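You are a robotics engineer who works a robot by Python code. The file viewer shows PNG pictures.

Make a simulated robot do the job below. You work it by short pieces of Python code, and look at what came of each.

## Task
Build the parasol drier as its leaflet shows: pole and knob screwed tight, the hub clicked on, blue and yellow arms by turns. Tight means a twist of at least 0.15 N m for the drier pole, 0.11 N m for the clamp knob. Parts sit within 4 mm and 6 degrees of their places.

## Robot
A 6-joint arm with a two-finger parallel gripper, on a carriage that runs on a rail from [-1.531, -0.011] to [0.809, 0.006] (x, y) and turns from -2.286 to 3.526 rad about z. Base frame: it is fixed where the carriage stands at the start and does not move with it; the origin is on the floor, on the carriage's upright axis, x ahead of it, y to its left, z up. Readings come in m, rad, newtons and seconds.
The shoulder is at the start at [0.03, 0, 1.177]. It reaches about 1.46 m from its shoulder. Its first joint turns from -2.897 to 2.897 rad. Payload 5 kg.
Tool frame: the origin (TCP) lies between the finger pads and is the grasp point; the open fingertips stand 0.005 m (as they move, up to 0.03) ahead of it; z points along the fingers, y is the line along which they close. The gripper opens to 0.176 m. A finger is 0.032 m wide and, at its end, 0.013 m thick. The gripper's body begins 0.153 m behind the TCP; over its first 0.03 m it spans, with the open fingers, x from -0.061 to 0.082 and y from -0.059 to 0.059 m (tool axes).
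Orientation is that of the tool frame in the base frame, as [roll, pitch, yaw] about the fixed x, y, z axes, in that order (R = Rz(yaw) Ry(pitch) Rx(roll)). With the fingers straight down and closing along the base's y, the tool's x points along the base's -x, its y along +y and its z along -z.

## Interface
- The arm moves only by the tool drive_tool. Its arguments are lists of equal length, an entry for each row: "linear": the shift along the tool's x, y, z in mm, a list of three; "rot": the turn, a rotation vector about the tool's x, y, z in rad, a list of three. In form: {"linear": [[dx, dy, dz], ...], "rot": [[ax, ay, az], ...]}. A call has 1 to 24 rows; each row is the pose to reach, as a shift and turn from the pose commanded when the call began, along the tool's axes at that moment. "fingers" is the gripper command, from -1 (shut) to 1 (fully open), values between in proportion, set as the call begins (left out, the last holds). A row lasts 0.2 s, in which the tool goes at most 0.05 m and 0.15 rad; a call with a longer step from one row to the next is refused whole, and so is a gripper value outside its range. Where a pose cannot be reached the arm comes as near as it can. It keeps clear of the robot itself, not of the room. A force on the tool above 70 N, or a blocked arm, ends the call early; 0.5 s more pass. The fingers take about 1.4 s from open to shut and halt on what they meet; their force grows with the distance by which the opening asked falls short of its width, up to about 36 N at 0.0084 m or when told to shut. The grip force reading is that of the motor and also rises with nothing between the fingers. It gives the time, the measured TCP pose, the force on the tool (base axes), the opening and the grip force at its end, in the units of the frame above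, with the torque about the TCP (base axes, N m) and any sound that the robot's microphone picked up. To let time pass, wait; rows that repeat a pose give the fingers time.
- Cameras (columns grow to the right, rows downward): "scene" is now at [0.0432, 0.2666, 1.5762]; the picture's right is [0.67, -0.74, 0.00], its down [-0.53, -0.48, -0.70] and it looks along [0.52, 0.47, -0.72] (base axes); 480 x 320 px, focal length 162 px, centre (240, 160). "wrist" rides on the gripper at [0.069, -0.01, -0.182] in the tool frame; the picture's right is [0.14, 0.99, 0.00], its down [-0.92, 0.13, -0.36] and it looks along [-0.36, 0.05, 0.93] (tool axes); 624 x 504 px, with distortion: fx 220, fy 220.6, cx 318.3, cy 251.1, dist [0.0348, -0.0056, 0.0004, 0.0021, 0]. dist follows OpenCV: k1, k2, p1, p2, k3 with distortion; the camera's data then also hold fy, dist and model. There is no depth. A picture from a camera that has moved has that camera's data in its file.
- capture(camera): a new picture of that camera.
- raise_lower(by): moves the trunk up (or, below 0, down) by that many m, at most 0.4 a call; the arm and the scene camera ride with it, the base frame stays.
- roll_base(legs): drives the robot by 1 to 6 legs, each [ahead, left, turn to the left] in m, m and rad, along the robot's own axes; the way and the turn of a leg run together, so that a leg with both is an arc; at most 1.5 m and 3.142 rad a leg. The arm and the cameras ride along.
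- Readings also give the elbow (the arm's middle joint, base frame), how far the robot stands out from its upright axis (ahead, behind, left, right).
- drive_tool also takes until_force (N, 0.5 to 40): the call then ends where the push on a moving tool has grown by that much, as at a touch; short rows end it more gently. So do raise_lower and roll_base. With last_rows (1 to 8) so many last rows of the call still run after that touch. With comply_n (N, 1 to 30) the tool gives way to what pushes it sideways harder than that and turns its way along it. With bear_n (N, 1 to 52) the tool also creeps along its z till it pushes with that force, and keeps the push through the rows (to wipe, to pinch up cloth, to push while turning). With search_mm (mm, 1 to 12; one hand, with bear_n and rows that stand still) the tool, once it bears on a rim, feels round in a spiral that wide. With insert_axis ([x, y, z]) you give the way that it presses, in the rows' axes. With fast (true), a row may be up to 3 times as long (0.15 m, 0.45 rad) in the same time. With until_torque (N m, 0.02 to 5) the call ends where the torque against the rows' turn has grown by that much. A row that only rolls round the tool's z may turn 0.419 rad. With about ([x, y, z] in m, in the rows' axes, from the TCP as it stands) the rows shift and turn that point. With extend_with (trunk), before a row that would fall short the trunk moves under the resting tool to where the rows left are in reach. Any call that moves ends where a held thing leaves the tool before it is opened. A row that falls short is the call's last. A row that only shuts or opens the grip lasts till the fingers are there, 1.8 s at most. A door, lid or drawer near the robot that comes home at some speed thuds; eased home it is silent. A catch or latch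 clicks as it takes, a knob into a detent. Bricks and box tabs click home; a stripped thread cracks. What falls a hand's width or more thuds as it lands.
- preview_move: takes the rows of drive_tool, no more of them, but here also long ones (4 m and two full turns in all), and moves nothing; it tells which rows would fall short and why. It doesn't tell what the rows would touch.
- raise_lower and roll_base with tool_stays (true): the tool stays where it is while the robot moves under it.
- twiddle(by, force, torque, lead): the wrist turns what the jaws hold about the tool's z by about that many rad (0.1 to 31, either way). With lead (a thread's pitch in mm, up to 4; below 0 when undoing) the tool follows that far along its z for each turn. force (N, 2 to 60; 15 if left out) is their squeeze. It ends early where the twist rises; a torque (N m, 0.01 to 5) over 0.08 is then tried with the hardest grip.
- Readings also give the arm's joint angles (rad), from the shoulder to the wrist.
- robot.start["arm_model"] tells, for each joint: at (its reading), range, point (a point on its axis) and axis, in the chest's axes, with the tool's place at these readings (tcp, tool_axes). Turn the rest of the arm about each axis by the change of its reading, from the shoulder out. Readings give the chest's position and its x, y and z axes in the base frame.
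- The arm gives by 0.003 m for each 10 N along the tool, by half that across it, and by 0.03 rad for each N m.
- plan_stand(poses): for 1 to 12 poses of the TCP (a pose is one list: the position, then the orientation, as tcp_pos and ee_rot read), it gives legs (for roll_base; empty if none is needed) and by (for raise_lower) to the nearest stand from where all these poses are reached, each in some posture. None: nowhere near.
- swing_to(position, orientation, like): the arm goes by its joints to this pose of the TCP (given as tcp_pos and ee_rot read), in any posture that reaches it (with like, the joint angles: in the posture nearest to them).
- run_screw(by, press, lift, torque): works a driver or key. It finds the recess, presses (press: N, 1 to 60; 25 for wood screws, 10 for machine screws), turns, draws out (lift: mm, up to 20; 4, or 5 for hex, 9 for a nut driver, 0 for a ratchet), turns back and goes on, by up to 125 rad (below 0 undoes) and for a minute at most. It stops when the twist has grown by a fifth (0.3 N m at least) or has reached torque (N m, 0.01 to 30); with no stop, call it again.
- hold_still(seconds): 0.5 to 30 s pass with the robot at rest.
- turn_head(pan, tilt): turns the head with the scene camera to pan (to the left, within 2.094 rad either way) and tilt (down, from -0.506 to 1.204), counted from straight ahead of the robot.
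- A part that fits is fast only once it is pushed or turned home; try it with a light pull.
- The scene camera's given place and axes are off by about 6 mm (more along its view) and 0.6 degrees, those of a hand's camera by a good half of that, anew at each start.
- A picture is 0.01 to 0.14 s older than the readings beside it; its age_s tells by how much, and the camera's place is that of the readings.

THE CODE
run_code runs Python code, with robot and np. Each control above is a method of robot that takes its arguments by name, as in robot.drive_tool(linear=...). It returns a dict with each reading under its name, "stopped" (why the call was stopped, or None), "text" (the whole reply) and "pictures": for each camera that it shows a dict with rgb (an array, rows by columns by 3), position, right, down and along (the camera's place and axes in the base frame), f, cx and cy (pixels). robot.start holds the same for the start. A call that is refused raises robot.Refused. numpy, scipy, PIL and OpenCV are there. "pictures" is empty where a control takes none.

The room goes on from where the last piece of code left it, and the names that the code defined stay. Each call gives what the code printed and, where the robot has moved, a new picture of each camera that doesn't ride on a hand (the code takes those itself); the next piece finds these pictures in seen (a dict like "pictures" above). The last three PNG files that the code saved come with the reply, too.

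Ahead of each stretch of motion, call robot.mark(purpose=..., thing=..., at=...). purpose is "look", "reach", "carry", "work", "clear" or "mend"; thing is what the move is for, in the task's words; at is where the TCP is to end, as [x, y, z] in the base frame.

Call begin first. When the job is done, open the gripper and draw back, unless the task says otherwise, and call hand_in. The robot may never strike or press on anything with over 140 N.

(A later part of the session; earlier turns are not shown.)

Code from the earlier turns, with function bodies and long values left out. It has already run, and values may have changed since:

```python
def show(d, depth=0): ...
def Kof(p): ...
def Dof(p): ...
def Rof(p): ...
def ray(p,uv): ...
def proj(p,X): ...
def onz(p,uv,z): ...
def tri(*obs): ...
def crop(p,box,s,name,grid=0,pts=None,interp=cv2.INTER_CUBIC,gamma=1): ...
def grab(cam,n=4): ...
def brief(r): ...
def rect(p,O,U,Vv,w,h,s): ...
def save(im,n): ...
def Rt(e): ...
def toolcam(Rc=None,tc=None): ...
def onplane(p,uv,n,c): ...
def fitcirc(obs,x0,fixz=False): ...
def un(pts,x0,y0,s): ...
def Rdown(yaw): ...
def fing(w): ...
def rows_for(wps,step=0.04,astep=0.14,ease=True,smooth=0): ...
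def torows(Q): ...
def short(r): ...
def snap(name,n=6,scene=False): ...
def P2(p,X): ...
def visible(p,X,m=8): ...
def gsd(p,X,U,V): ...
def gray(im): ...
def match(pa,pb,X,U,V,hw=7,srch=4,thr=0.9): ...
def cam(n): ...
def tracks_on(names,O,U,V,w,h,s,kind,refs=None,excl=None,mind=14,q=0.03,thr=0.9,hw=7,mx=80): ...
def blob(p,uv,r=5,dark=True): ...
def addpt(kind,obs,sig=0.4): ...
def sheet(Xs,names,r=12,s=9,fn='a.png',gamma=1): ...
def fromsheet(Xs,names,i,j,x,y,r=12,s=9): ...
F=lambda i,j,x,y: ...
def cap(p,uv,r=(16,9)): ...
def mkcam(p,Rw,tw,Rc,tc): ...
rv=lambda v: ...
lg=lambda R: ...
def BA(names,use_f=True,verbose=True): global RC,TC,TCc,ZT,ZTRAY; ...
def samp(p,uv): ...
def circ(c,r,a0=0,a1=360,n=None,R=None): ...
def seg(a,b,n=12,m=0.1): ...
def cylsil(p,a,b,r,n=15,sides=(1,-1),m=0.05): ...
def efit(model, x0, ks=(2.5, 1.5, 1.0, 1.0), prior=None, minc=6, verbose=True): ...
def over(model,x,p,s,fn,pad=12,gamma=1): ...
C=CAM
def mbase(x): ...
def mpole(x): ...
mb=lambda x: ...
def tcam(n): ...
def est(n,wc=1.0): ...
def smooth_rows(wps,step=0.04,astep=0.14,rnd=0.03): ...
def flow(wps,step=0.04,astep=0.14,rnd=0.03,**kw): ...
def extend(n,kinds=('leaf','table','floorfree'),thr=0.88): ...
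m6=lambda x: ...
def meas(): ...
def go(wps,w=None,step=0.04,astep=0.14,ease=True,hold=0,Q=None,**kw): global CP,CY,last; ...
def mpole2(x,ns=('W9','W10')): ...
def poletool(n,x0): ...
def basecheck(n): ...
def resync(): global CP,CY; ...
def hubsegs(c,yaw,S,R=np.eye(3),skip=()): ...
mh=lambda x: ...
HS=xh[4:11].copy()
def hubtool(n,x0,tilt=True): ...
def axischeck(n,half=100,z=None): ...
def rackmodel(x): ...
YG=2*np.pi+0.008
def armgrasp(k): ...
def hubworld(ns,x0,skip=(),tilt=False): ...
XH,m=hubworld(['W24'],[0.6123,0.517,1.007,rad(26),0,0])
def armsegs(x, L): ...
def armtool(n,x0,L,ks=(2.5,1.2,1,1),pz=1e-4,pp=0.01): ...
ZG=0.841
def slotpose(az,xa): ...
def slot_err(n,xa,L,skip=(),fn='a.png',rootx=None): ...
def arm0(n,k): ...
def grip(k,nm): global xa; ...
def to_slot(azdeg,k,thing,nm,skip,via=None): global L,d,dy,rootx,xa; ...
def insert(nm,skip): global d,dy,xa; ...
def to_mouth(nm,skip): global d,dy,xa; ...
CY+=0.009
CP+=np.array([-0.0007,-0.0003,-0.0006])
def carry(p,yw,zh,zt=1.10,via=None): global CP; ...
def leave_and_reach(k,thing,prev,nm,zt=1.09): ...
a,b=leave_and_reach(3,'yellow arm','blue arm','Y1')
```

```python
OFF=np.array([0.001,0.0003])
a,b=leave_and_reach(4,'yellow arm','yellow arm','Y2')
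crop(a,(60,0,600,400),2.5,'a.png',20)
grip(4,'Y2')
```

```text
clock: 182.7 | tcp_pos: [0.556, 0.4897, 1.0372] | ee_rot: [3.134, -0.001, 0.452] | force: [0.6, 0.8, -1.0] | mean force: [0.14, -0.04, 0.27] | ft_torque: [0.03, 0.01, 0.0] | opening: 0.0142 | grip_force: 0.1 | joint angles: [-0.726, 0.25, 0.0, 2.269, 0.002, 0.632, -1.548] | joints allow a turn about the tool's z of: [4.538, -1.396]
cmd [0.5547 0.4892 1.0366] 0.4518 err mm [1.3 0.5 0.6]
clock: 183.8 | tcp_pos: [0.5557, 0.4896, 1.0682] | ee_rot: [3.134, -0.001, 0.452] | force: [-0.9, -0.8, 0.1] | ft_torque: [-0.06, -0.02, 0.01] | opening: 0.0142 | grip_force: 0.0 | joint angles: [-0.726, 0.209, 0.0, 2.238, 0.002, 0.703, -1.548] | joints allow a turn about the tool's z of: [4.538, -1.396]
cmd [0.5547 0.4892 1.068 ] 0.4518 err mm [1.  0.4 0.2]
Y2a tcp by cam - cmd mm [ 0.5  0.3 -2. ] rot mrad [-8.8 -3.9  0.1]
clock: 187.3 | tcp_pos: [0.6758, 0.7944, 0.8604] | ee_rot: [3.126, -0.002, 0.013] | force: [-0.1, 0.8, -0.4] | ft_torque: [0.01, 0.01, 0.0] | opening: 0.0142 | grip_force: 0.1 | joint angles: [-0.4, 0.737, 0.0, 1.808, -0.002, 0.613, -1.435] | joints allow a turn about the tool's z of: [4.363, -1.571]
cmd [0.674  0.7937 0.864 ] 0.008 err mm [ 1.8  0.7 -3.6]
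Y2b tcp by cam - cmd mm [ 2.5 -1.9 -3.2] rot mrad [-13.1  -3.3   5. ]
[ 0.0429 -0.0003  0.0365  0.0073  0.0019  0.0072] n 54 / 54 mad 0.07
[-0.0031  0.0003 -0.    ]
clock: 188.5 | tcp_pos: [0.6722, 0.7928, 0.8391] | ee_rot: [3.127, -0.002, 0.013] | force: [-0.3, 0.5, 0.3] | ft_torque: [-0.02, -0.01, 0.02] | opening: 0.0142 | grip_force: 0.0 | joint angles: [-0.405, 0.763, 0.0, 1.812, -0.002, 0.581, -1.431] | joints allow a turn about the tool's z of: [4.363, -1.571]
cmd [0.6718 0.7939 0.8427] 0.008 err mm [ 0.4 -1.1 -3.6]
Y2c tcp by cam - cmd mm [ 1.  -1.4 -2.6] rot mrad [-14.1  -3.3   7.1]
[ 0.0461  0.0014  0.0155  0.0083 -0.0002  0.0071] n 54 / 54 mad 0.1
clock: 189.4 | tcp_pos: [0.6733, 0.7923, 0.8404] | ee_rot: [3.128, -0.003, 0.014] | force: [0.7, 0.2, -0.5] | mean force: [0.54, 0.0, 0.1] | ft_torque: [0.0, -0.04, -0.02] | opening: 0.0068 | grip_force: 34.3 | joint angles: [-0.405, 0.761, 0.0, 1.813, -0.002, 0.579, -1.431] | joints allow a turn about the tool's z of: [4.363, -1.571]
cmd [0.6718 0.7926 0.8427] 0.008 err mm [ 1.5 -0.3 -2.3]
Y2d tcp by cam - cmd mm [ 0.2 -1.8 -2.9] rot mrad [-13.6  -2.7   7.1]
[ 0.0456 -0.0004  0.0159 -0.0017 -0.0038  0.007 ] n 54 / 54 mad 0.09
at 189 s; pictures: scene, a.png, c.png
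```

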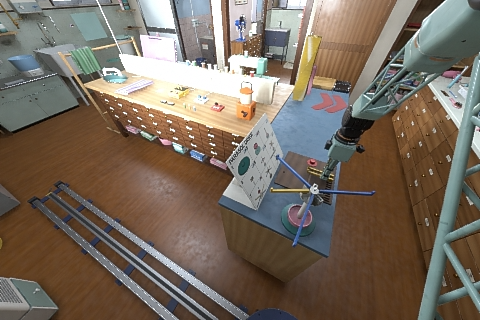

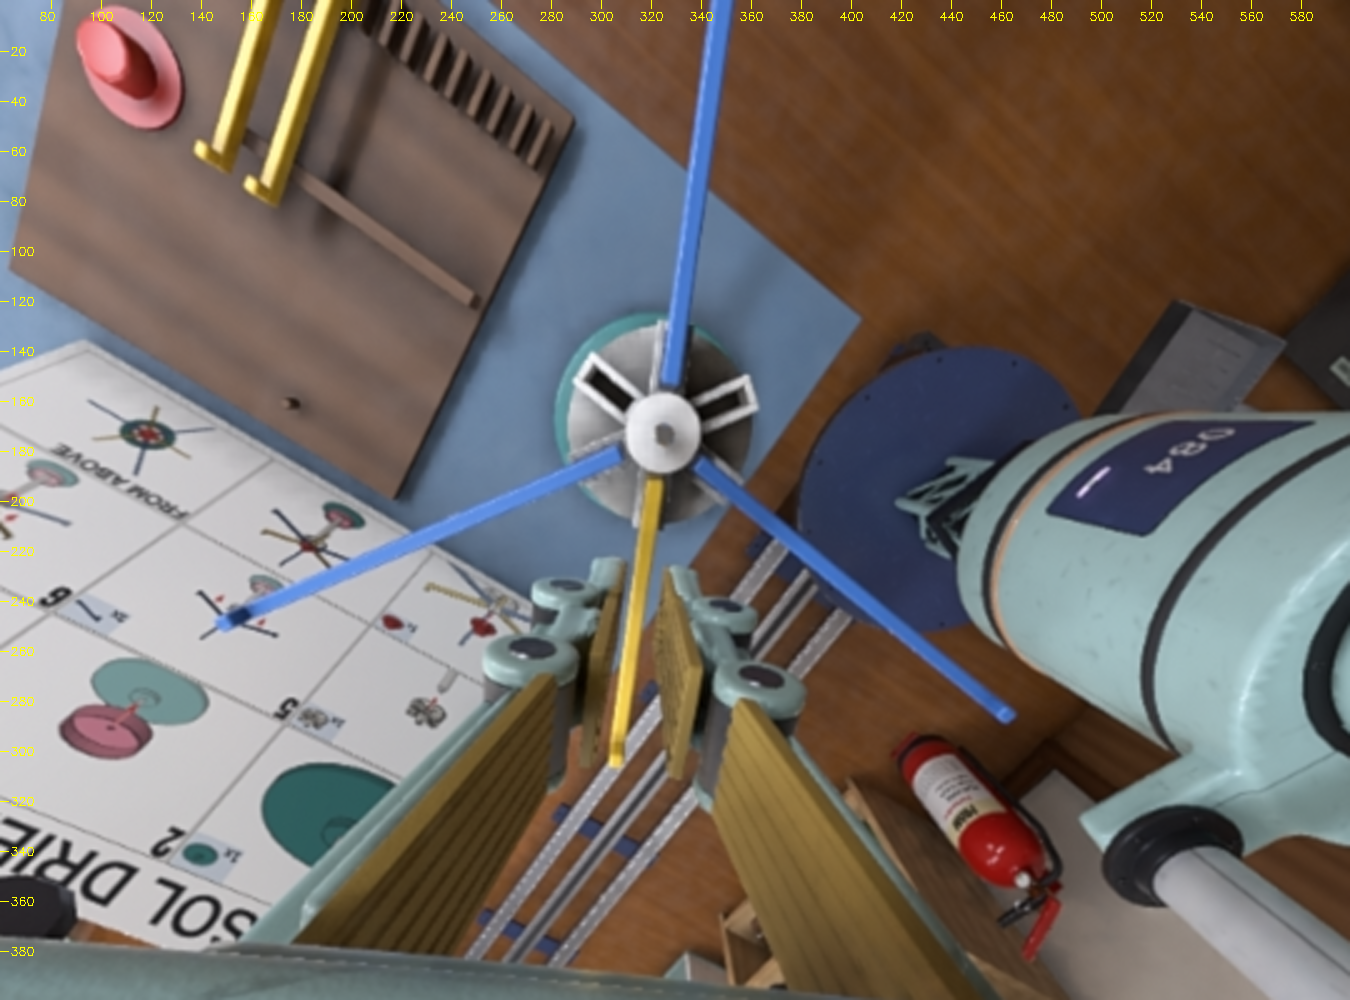

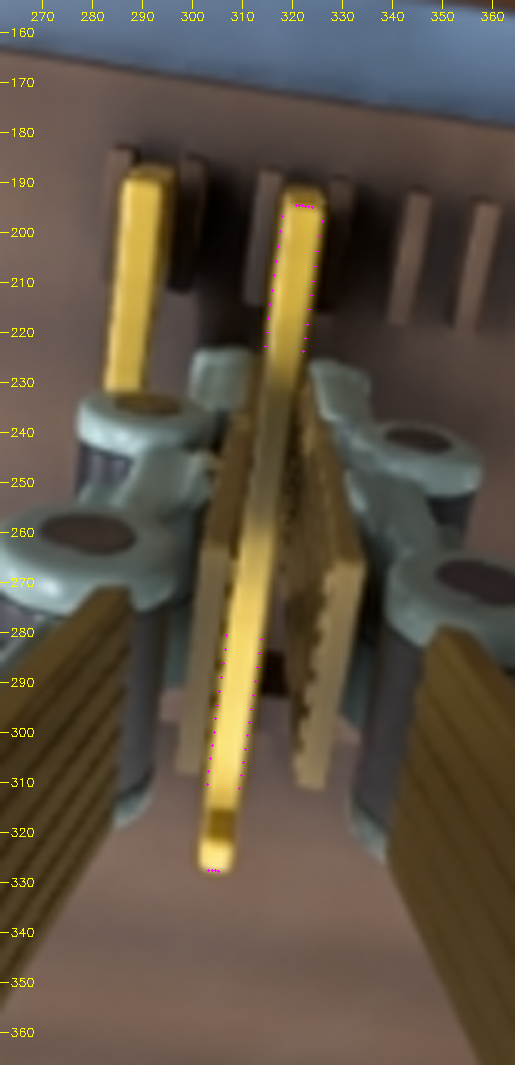

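```python
sk=(0,2,4,5)
to_slot(86,4,'yellow arm','Y2',sk)
to_mouth('Y2',sk)
insert('Y2',sk)
```

```text
every row is in reach
clock: 193.5 | tcp_pos: [0.6167, 0.5817, 1.0662] | ee_rot: [-3.139, -0.013, -1.643] | force: [-0.1, 0.5, 0.3] | ft_torque: [-0.03, 0.0, 0.01] | opening: 0.0068 | grip_force: 35.1 | joint angles: [-0.557, 0.288, 0.0, 2.112, 0.003, 0.754, 0.375] | joints allow a turn about the tool's z of: [2.618, -3.316]
cmd [0.6154 0.5808 1.0676] -1.6424 err mm [ 1.3  0.9 -1.4]
Y2e tcp by cam - cmd mm [ 1.5  0.5 -1.4] rot mrad [-13.9  -4.2   0. ]
[ 0.0448 -0.0007  0.0159 -0.0103  0.0038  0.0065] n 46 / 54 mad 0.11
[ 0.0644 -0.0005  0.06    0.0062] n 126 / 137 mad 0.11
slot-tab tool mm [ 2.05  0.26 10.9 ] world [ -0.38  -2.17 -10.88] dyaw deg -0.23 hub world [0.6124 0.5162 1.0075]
clock: 194.5 | tcp_pos: [0.6173, 0.5785, 1.0593] | ee_rot: [-3.138, -0.012, -1.643] | force: [-0.2, 0.0, -0.2] | ft_torque: [0.0, -0.09, -0.02] | opening: 0.0068 | grip_force: 35.6 | joint angles: [-0.56, 0.293, 0.0, 2.126, 0.002, 0.735, 0.379] | joints allow a turn about the tool's z of: [2.618, -3.316]
cmd [0.6152 0.5788 1.0597] -1.6452 err mm [ 2.1 -0.3 -0.4]
Y2f tcp by cam - cmd mm [ 0.8 -0.6 -1.4] rot mrad [-14.9  -3.    4. ]
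[ 0.0448 -0.0008  0.0159 -0.0107  0.0052  0.0064] n 49 / 54 mad 0.12
[ 0.0613 -0.0012  0.0523  0.005 ] n 117 / 137 mad 0.11
slot-tab tool mm [-1.05 -0.42  3.2 ] world [ 0.5   0.97 -3.21] dyaw deg -0.32 hub world [0.6132 0.5166 1.0076]
clock: 197.5 | tcp_pos: [0.6166, 0.5799, 1.0352] | ee_rot: [3.141, -0.014, -1.639] | force: [1.2, 0.0, 1.7] | ft_torque: [-0.05, -0.03, 0.06] | opening: 0.0068 | grip_force: 35.1 | joint angles: [-0.555, 0.323, 0.0, 2.147, 0.009, 0.684, 0.367] | joints allow a turn about the tool's z of: [2.618, -3.316] | stopped in row 11: the force on the tool changed by as much as was asked; the commanded pose now lies on the row's line, as far along as the tool got
cmd [0.6156 0.5796 1.0352] -1.6452 err mm [1.  0.3 0. ]
Y2g tcp by cam - cmd mm [ 0.2  0.  -0. ] rot mrad [-14.5   3.6   4.9]
[ 0.0456  0.0002  0.0159 -0.0017 -0.0029  0.0065] n 50 / 54 mad 0.11
[ 0.0628 -0.0003  0.0287  0.0036] n 123 / 137 mad 0.1
slot-tab tool mm [  0.72  -0.41 -20.36] world [ 0.41 -0.45 20.36] dyaw deg 0.11 hub world [0.6119 0.5166 1.0074]
at 197 s; pictures: scene, a.png, b.png, c.png
```

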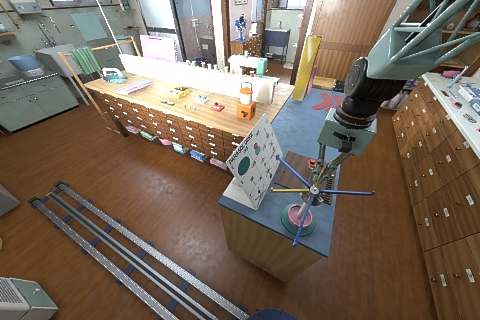

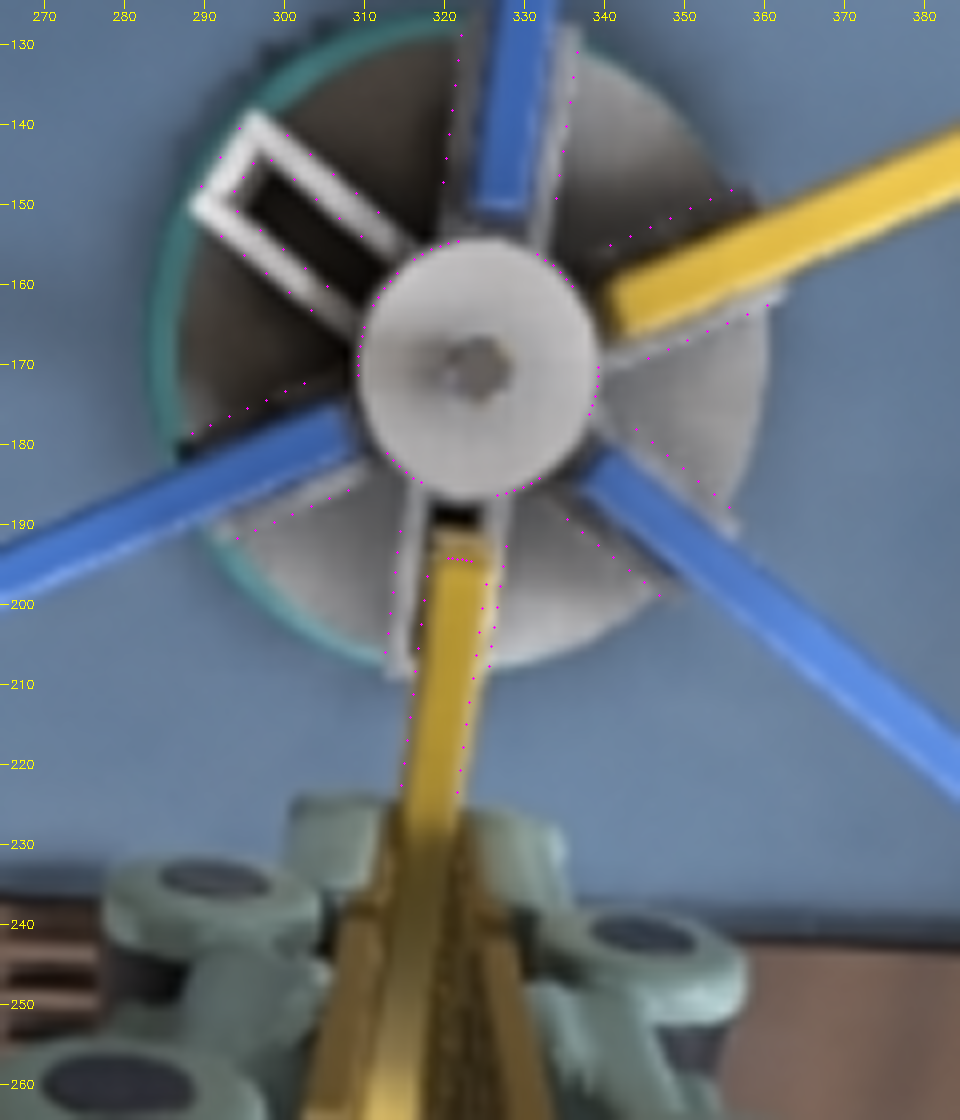

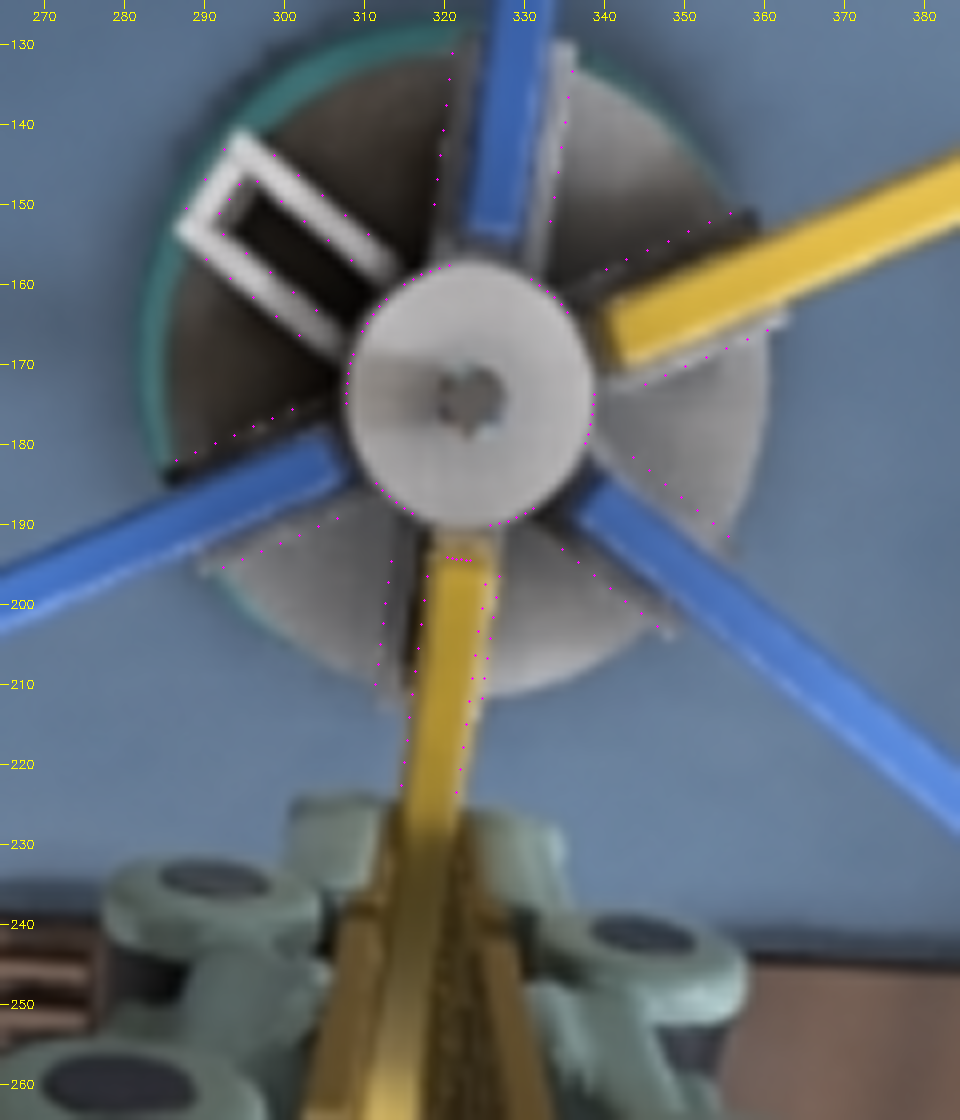

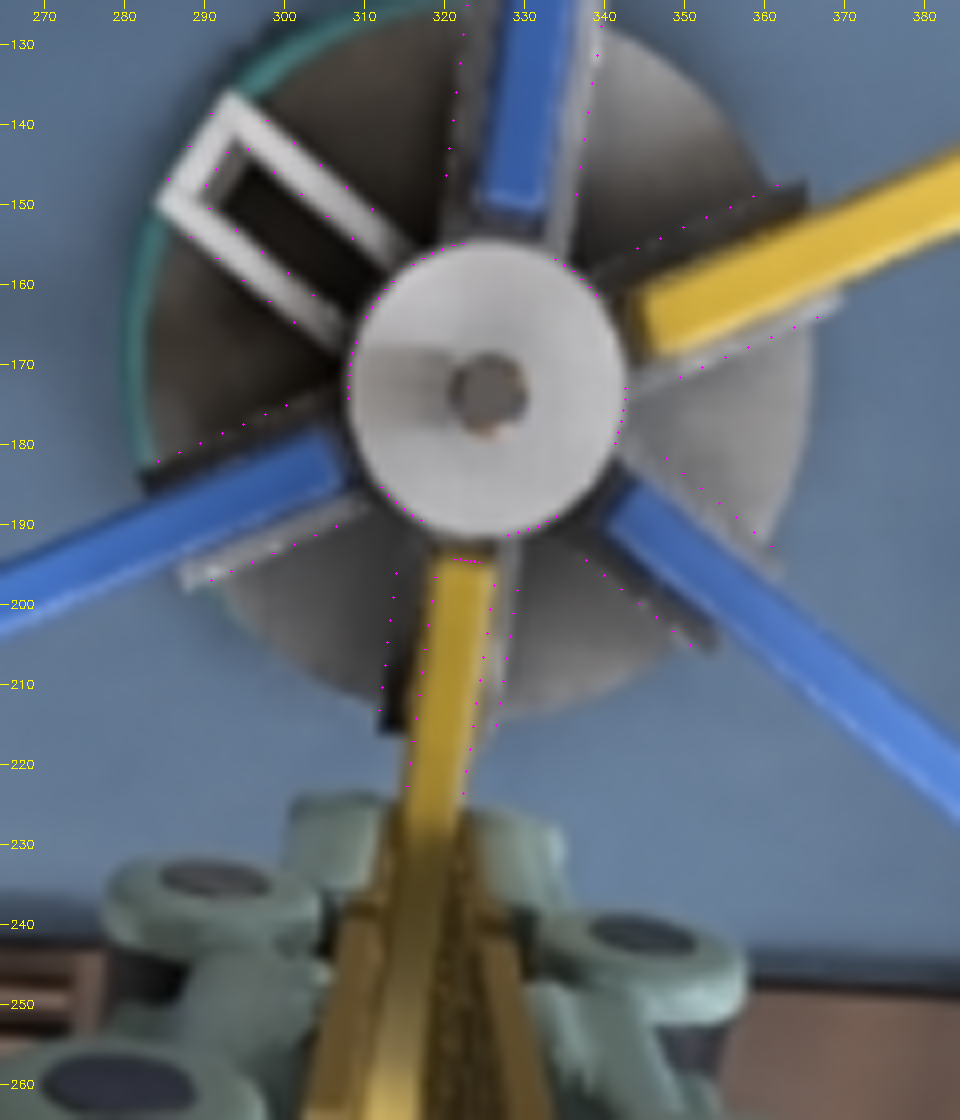

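```python
a,b=leave_and_reach(5,'yellow arm','yellow arm','Y3')
crop(a,(60,0,600,400),2.5,'a.png',20); crop(b,(0,0,624,420),2,'b.png',50)
grip(5,'Y3')
```

```text
clock: 198.0 | tcp_pos: [0.6161, 0.5803, 1.0352] | ee_rot: [-3.134, -0.011, -1.639] | force: [-0.6, -0.2, 0.0] | mean force: [0.52, -0.75, 0.3] | ft_torque: [0.02, 0.0, 0.01] | opening: 0.014 | grip_force: 0.1 | joint angles: [-0.56, 0.325, 0.0, 2.143, -0.005, 0.688, 0.382] | joints allow a turn about the tool's z of: [2.618, -3.316]
cmd [0.6156 0.5796 1.0352] -1.6452 err mm [0.5 0.7 0. ]
clock: 199.0 | tcp_pos: [0.6159, 0.58, 1.0668] | ee_rot: [-3.135, -0.009, -1.639] | force: [-0.3, -0.3, 0.5] | ft_torque: [0.06, -0.01, 0.02] | opening: 0.014 | grip_force: 0.1 | joint angles: [-0.56, 0.286, 0.0, 2.115, -0.005, 0.752, 0.382] | joints allow a turn about the tool's z of: [2.618, -3.316]
cmd [0.6156 0.5796 1.068 ] -1.6452 err mm [ 0.3  0.4 -1.2]
Y3a tcp by cam - cmd mm [ 0.8  0.6 -0. ] rot mrad [-11.6  -6.    4.7]
clock: 202.4 | tcp_pos: [0.675, 0.8224, 0.8601] | ee_rot: [3.128, -0.002, 0.014] | force: [-0.4, -0.1, -1.5] | ft_torque: [0.02, 0.03, -0.01] | opening: 0.014 | grip_force: 0.1 | joint angles: [-0.396, 0.768, 0.0, 1.735, -0.005, 0.651, -1.435] | joints allow a turn about the tool's z of: [4.363, -1.571]
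cmd [0.6739 0.8228 0.864 ] 0.008 err mm [ 1.1 -0.4 -3.9]
Y3b tcp by cam - cmd mm [ 0.7 -1.1 -4.3] rot mrad [-11.5  -4.1   3.4]
[ 0.0431  0.0012  0.0358  0.0059 -0.008   0.0073] n 54 / 54 mad 0.1
[-0.0028 -0.0012  0.    ]
clock: 203.4 | tcp_pos: [0.6736, 0.8206, 0.8399] | ee_rot: [3.13, -0.004, 0.014] | force: [0.5, 0.6, 0.4] | ft_torque: [0.03, -0.01, 0.0] | opening: 0.014 | grip_force: 0.0 | joint angles: [-0.4, 0.789, 0.0, 1.744, -0.005, 0.62, -1.429] | joints allow a turn about the tool's z of: [4.363, -1.571]
cmd [0.6719 0.822  0.8431] 0.008 err mm [ 1.7 -1.4 -3.2]
Y3c tcp by cam - cmd mm [ 0.9 -2.1 -3.3] rot mrad [-10.6  -4.9   3.6]
[ 0.0453 -0.0003  0.0158  0.0049 -0.0014  0.0072] n 54 / 54 mad 0.09
clock: 204.2 | tcp_pos: [0.6736, 0.8205, 0.8397] | ee_rot: [3.13, -0.004, 0.014] | force: [0.2, 0.5, -0.5] | mean force: [0.04, 0.27, 0.23] | ft_torque: [0.0, 0.02, 0.03] | opening: 0.0069 | grip_force: 35.0 | joint angles: [-0.4, 0.789, 0.0, 1.745, -0.005, 0.62, -1.429] | joints allow a turn about the tool's z of: [4.363, -1.571]
cmd [0.6719 0.822  0.8431] 0.008 err mm [ 1.7 -1.5 -3.4]
Y3d tcp by cam - cmd mm [ 0.8 -2.2 -3.5] rot mrad [-10.5  -4.9   3.7]
[ 0.0453 -0.0003  0.0154 -0.0026 -0.0006  0.0069] n 54 / 54 mad 0.11
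at 204 s; pictures: scene, a.png, b.png, c.png
```

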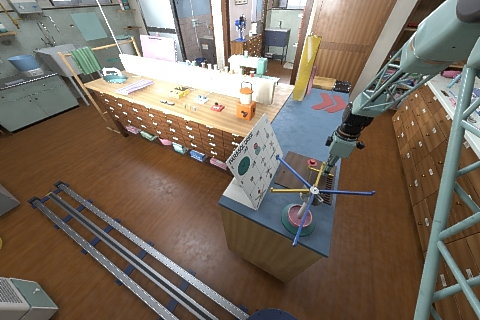

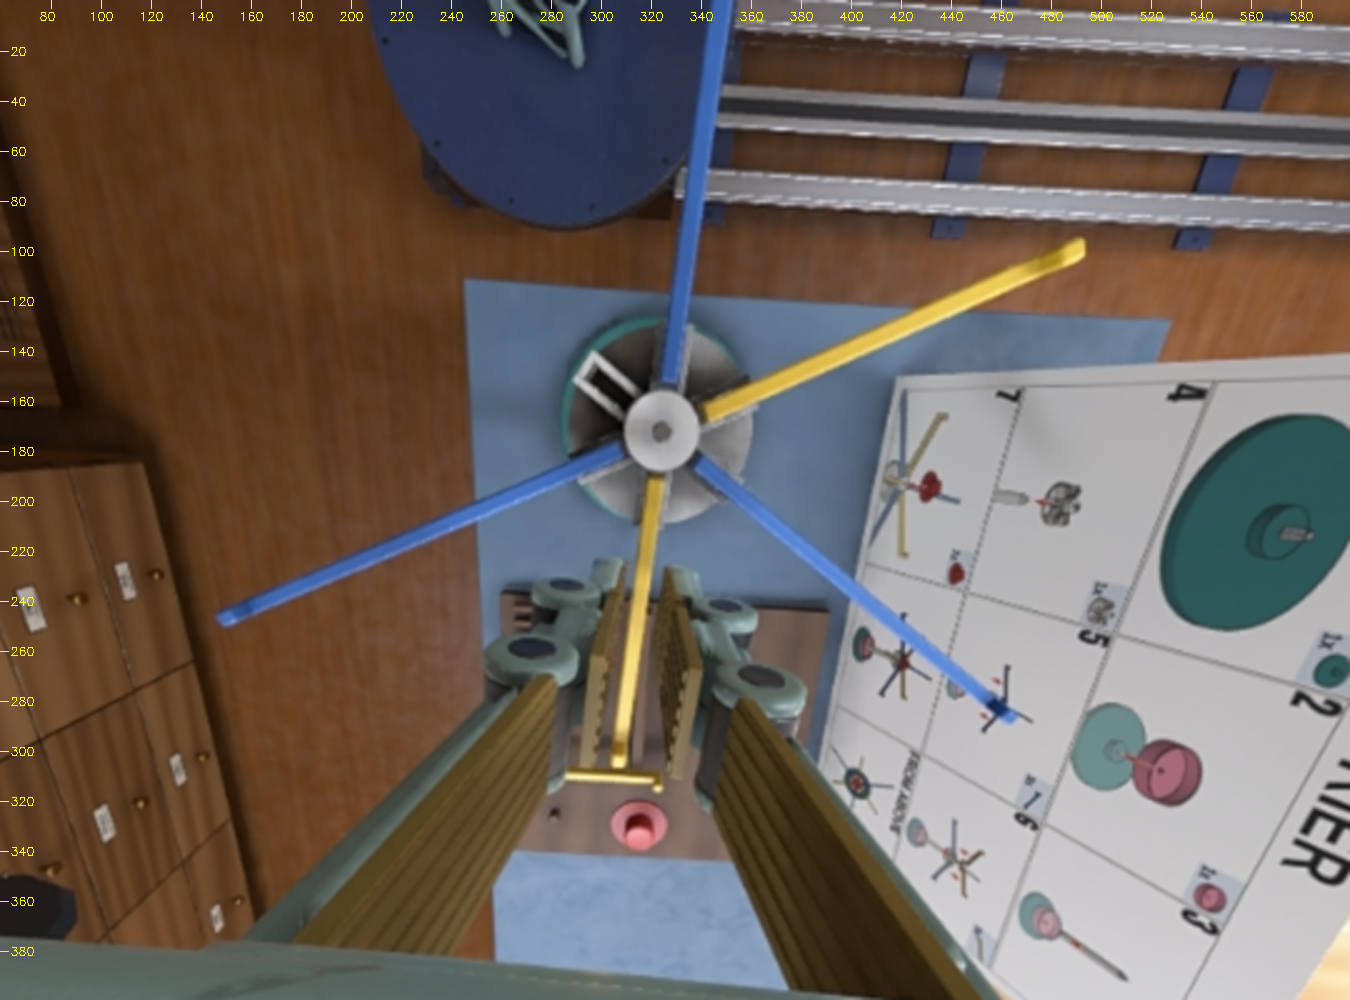

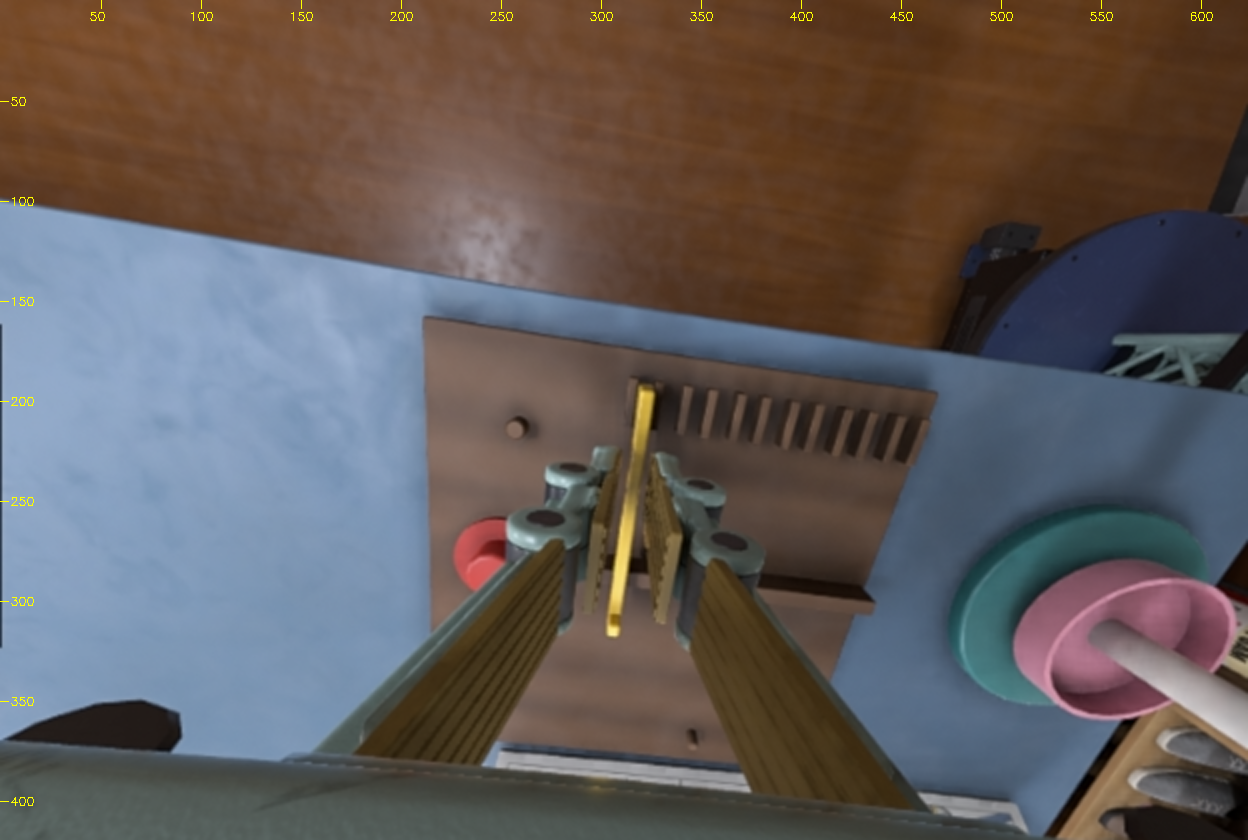

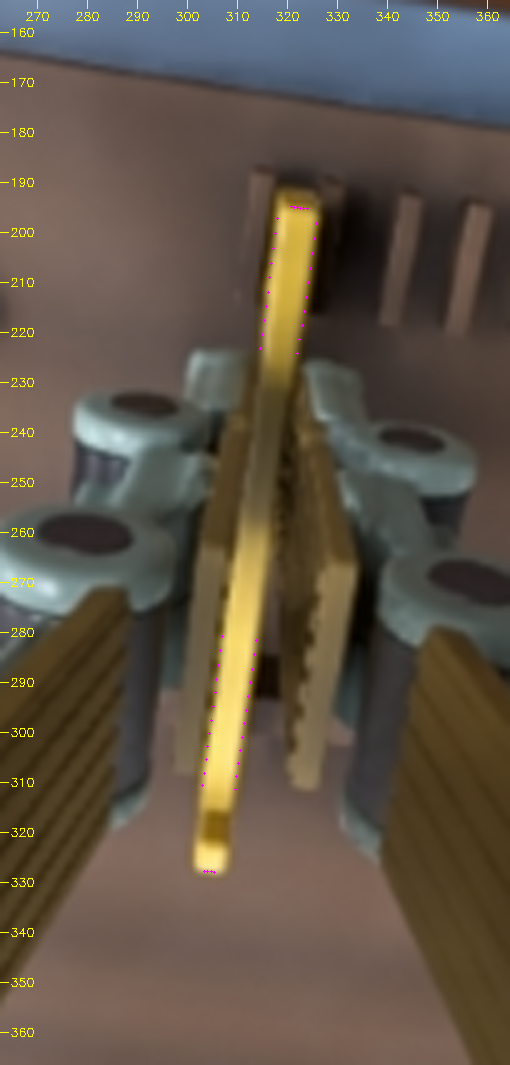

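```python
RR=0.0167
def slot_err(n,xa,L,skip=(),fn='a.png',rootx=None):
    x1,ma,c=armtool(n,xa,L,ks=(1.5,1,1)); F=np.diag([1.,-1,-1]); cw=est(n)
    xa=x1.copy(); xa[0]=rootx
    zt=cw['Rw'].T@np.array([0,0,-1.]); Rh=rv(np.cross([0,0,1.],zt))@F
    h0=cw['Rw'].T@(XH[:3]-cw['tw'])
    def mh(x):
        o=[circ(x[:3]+Rh[:,2]*HS[5],HS[4],-160,165,60,Rh)]
        for k in range(6):
            a=x[3]+k*np.pi/3; e=Rh@np.array([np.cos(a),np.sin(a),0]); t=np.cross(Rh[:,2],e); top=x[:3]+Rh[:,2]*HS[5]
            o+=[seg(x[:3]+e*0.021+t*w,x[:3]+e*0.037+t*w,5,0) for w in (HS[1],-HS[1])]
            if k!=3: o+=[seg(top+e*0.022+t*w,top+e*0.08+t*w,10,0) for w in (0.0034,-0.0034)]
        return [(c,s) for s in o]
    h=efit(mh,[*h0,0],ks=(2,1,1,1),prior=[1,1,0.0007,1])
    e=Rh@np.array([-np.cos(h[3]),-np.sin(h[3]),0]); slot=h[:3]+e*(RR+0.01)
    tab=xa[:3]+rv([0,0,xa[3]])@rv([0,xa[4],0])@np.array([-0.01,0,0.0328])
    d=cw['Rw']@(slot-tab)
    print('slot-tab tool mm',((slot-tab)*1e3).round(2),'world',(d*1e3).round(2),'dyaw deg',np.degrees(h[3]+xa[3]).round(2),'hub world',cw['tw']+cw['Rw']@h[:3])
    uv=np.vstack([P2(c,X) for q,(X,T) in ma(xa)+mh(h)]); crop(c,(265,125,385,265),8,fn,10,uv)
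    return d,h[3]+xa[3],xa
sk=(0,1,2,4,5)
to_slot(-34,5,'yellow arm','Y3',sk)
to_mouth('Y3',sk)
insert('Y3',sk)
```

```text
every row is in reach
clock: 211.8 | tcp_pos: [0.6651, 0.4814, 1.0655] | ee_rot: [-3.141, 0.01, 2.545] | force: [0.1, 0.6, -0.3] | ft_torque: [0.0, -0.06, 0.04] | opening: 0.0069 | grip_force: 34.9 | joint angles: [-0.527, 0.148, 0.0, 2.328, -0.007, 0.672, 2.449] | joints allow a turn about the tool's z of: [0.524, -5.411]
cmd [0.6644 0.4813 1.0671] 2.5455 err mm [ 0.7  0.1 -1.6]
Y3e tcp by cam - cmd mm [ 1.   0.1 -1.4] rot mrad [-5.  -6.4 -1.2]
[ 0.0442 -0.0002  0.0154 -0.0043  0.0105  0.0071] n 50 / 54 mad 0.11
[ 0.0633 -0.0001  0.059   0.0016] n 199 / 220 mad 0.22
slot-tab tool mm [ 0.68  0.13 10.87] world [ -0.41   0.43 -10.88] dyaw deg -0.16 hub world [0.6131 0.5165 1.0066]
clock: 212.8 | tcp_pos: [0.6648, 0.4823, 1.0595] | ee_rot: [3.14, 0.01, 2.545] | force: [-0.2, 0.2, -0.6] | ft_torque: [-0.04, 0.0, 0.01] | opening: 0.0069 | grip_force: 35.5 | joint angles: [-0.527, 0.161, 0.0, 2.335, -0.007, 0.653, 2.449] | joints allow a turn about the tool's z of: [0.524, -5.411]
cmd [0.664  0.4816 1.0593] 2.5436 err mm [0.8 0.7 0.2]
Y3f tcp by cam - cmd mm [1.  1.2 0.6] rot mrad [-6.5 -4.9  1.9]
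[ 0.0456 -0.0001  0.0154 -0.0018 -0.003   0.0073] n 52 / 54 mad 0.19
[ 0.0622 -0.0009  0.0522  0.0022] n 208 / 220 mad 0.29
slot-tab tool mm [ 0.1  -0.74  4.22] world [-0.47 -0.58 -4.23] dyaw deg 0.03 hub world [0.613  0.5162 1.0068]
clock: 215.4 | tcp_pos: [0.6637, 0.4815, 1.0362] | ee_rot: [-3.141, 0.007, 2.548] | force: [-0.3, 0.2, 1.1] | ft_torque: [0.05, 0.07, -0.01] | opening: 0.0069 | grip_force: 35.2 | joint angles: [-0.527, 0.192, 0.0, 2.363, -0.007, 0.592, 2.449] | joints allow a turn about the tool's z of: [0.524, -5.411] | stopped in row 11: the force on the tool changed by as much as was asked; the commanded pose now lies on the row's line, as far along as the tool got
cmd [0.6637 0.4811 1.0365] 2.5436 err mm [ 0.   0.4 -0.3]
Y3g tcp by cam - cmd mm [0.4 0.4 0.3] rot mrad [-3.9 -3.4  2.1]
[ 0.0456 -0.0001  0.0154 -0.0032 -0.0034  0.0068] n 54 / 54 mad 0.09
[ 0.0622  0.0003  0.028  -0.0021] n 184 / 220 mad 0.17
slot-tab tool mm [  0.1    0.29 -19.99] world [-0.01  0.38 19.99] dyaw deg -0.3 hub world [0.6125 0.5164 1.008 ]
at 215 s; pictures: scene, a.png, b.png, c.png
```

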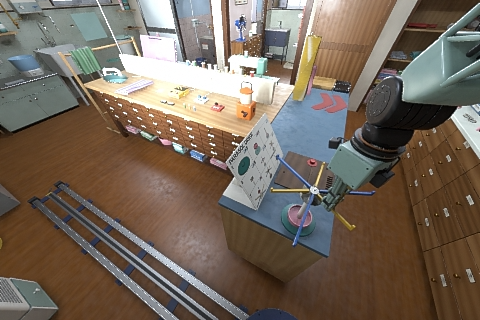

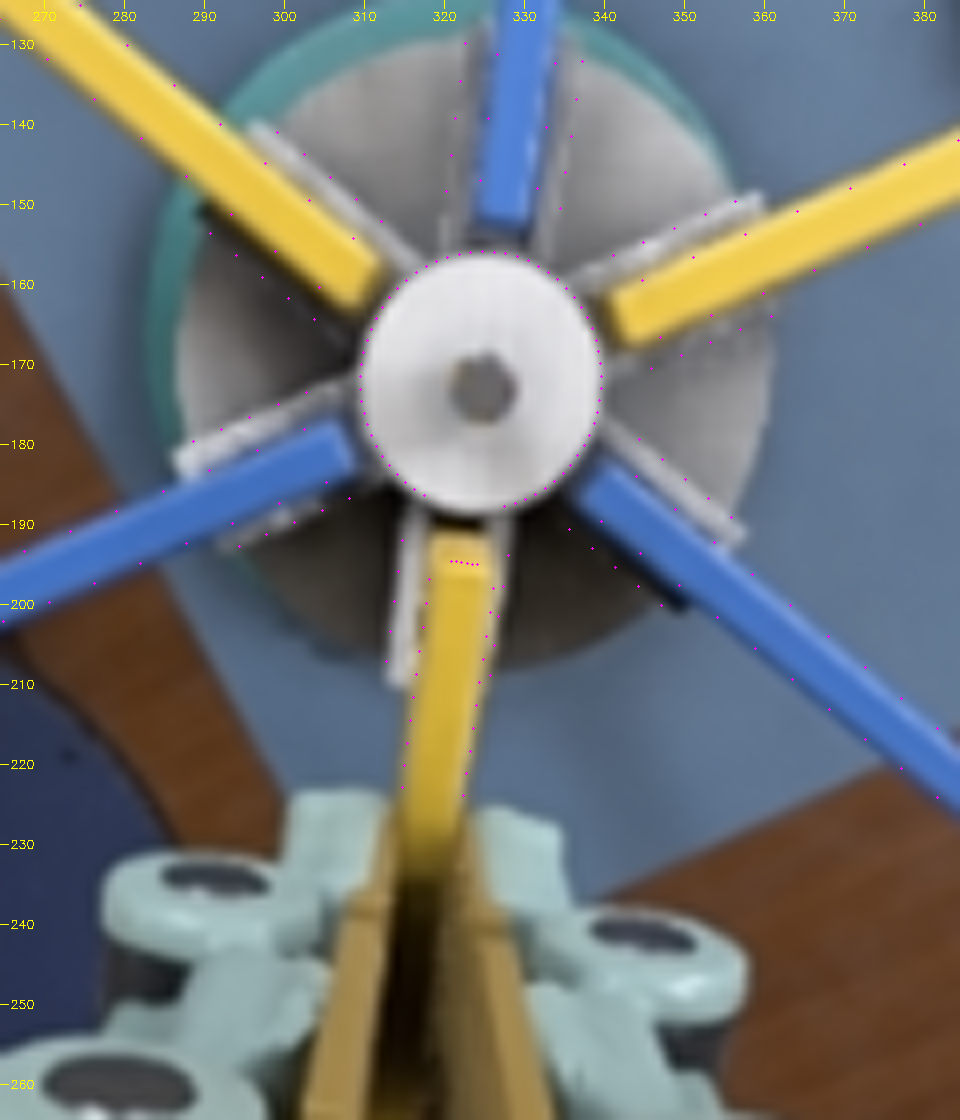

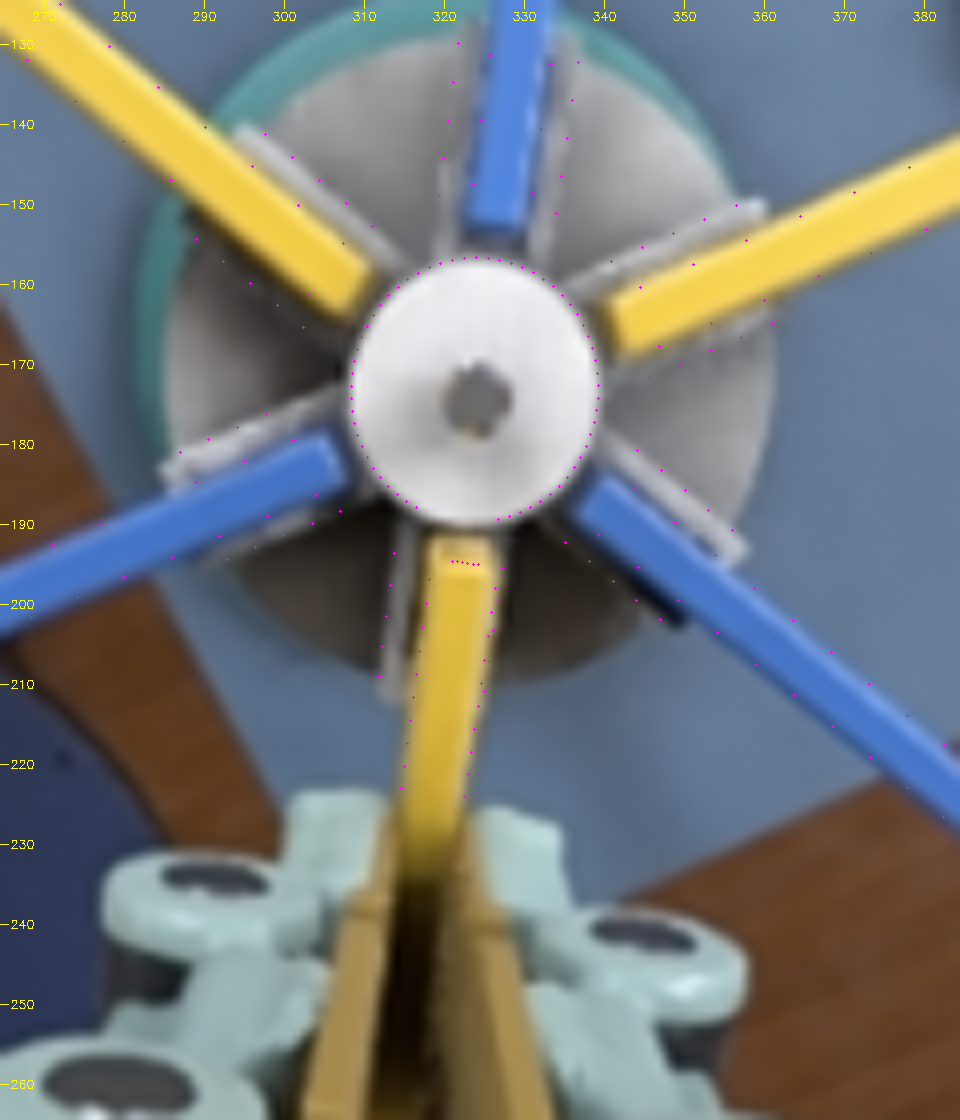

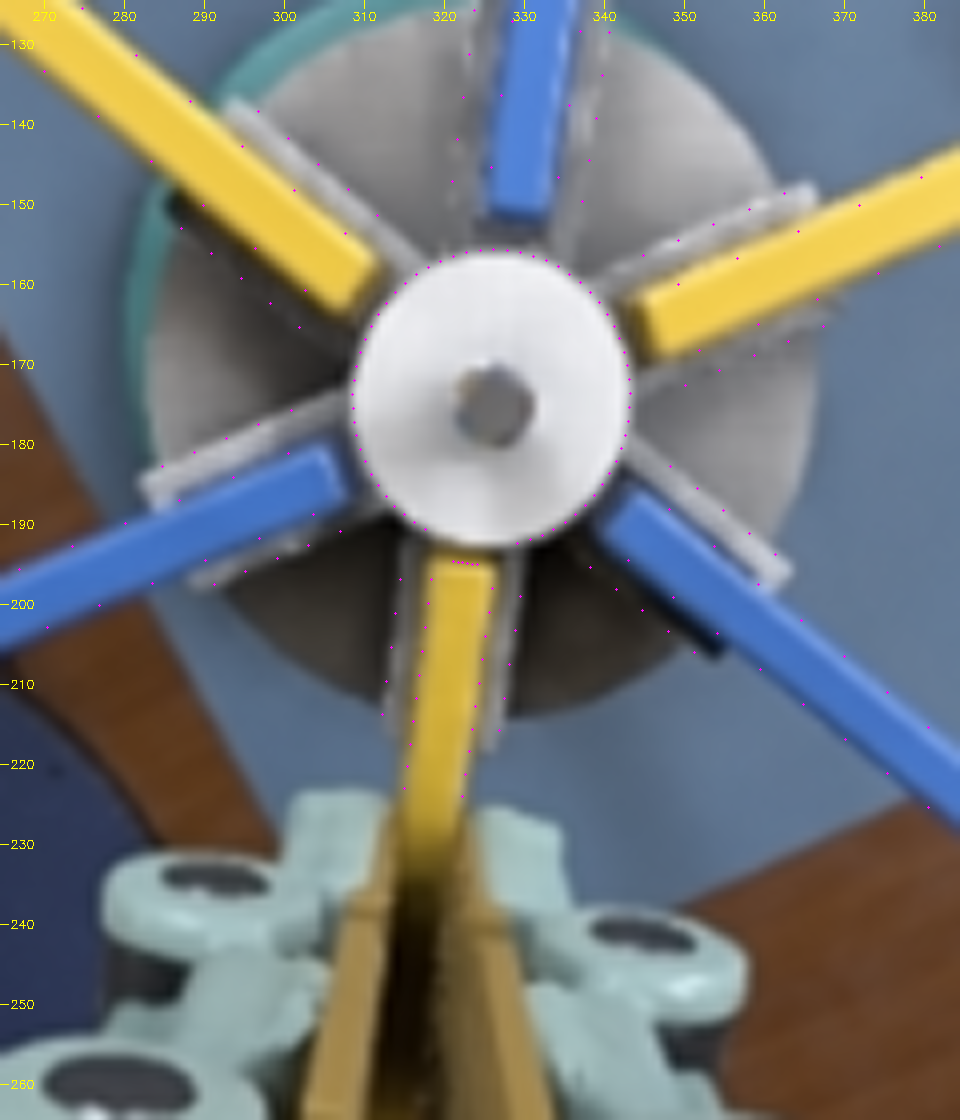

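```python
print(tri((C['W2'],(341.3,256.7)),(C['W3'],(260,280)),(C['W18'],(435.3,196.3))))
def knobsegs(p,c,S,R=np.eye(3)):
    rk,hk,rs,hs,hb=S; c=np.array(c); ez=R[:,2]; return_=[]
    a=p['_a']
    return [circ(c+ez*hk,rk-0.0005,a+100,a+260,20,R),circ(c+ez*hs,rs,a+60,a+125,10,R),circ(c+ez*hs,rs,a-125,a-60,10,R),circ(c,rs,a-55,a+60,16,R),circ(c+ez*hb,rk,a-70,a+70,14,R)]+cylsil(p,c+ez*hb,c+ez*hk,rk,5,m=0.2)
ns=('W2','W3','W4','W18','W25')
for n in ns:
    v=C[n]['position']-np.array([0.6,0.893,0]); C[n]['_a']=np.degrees(np.arctan2(v[1],v[0]))
mk=lambda x:[(C[n],s) for n in ns for s in knobsegs(C[n],[x[0],x[1],0.7914],x[2:])]
xk=efit(mk,[0.6,0.894,0.0135,0.025,0.027,0.004,0.005],ks=(2.5,1.5,1,1))
t=[over(mk,xk,C[n],9,'a.png',pad=8)[:560,:560] for n in ('W4','W18','W25')]
t=[np.pad(a,((0,560-a.shape[0]),(0,560-a.shape[1]),(0,0))) for a in t]; save(np.hstack(t),'a.png')
```

```text
(array([0.6004, 0.8941, 0.8142]), [array([-0. ,  0.6]), array([ 0.4, -0.4]), array([ 0.3, -0.9])])
[0.601  0.8947 0.0145 0.0241 0.0278 0.0055 0.0049] n 329 / 400 mad 0.21
at 215 s; pictures: a.png
```

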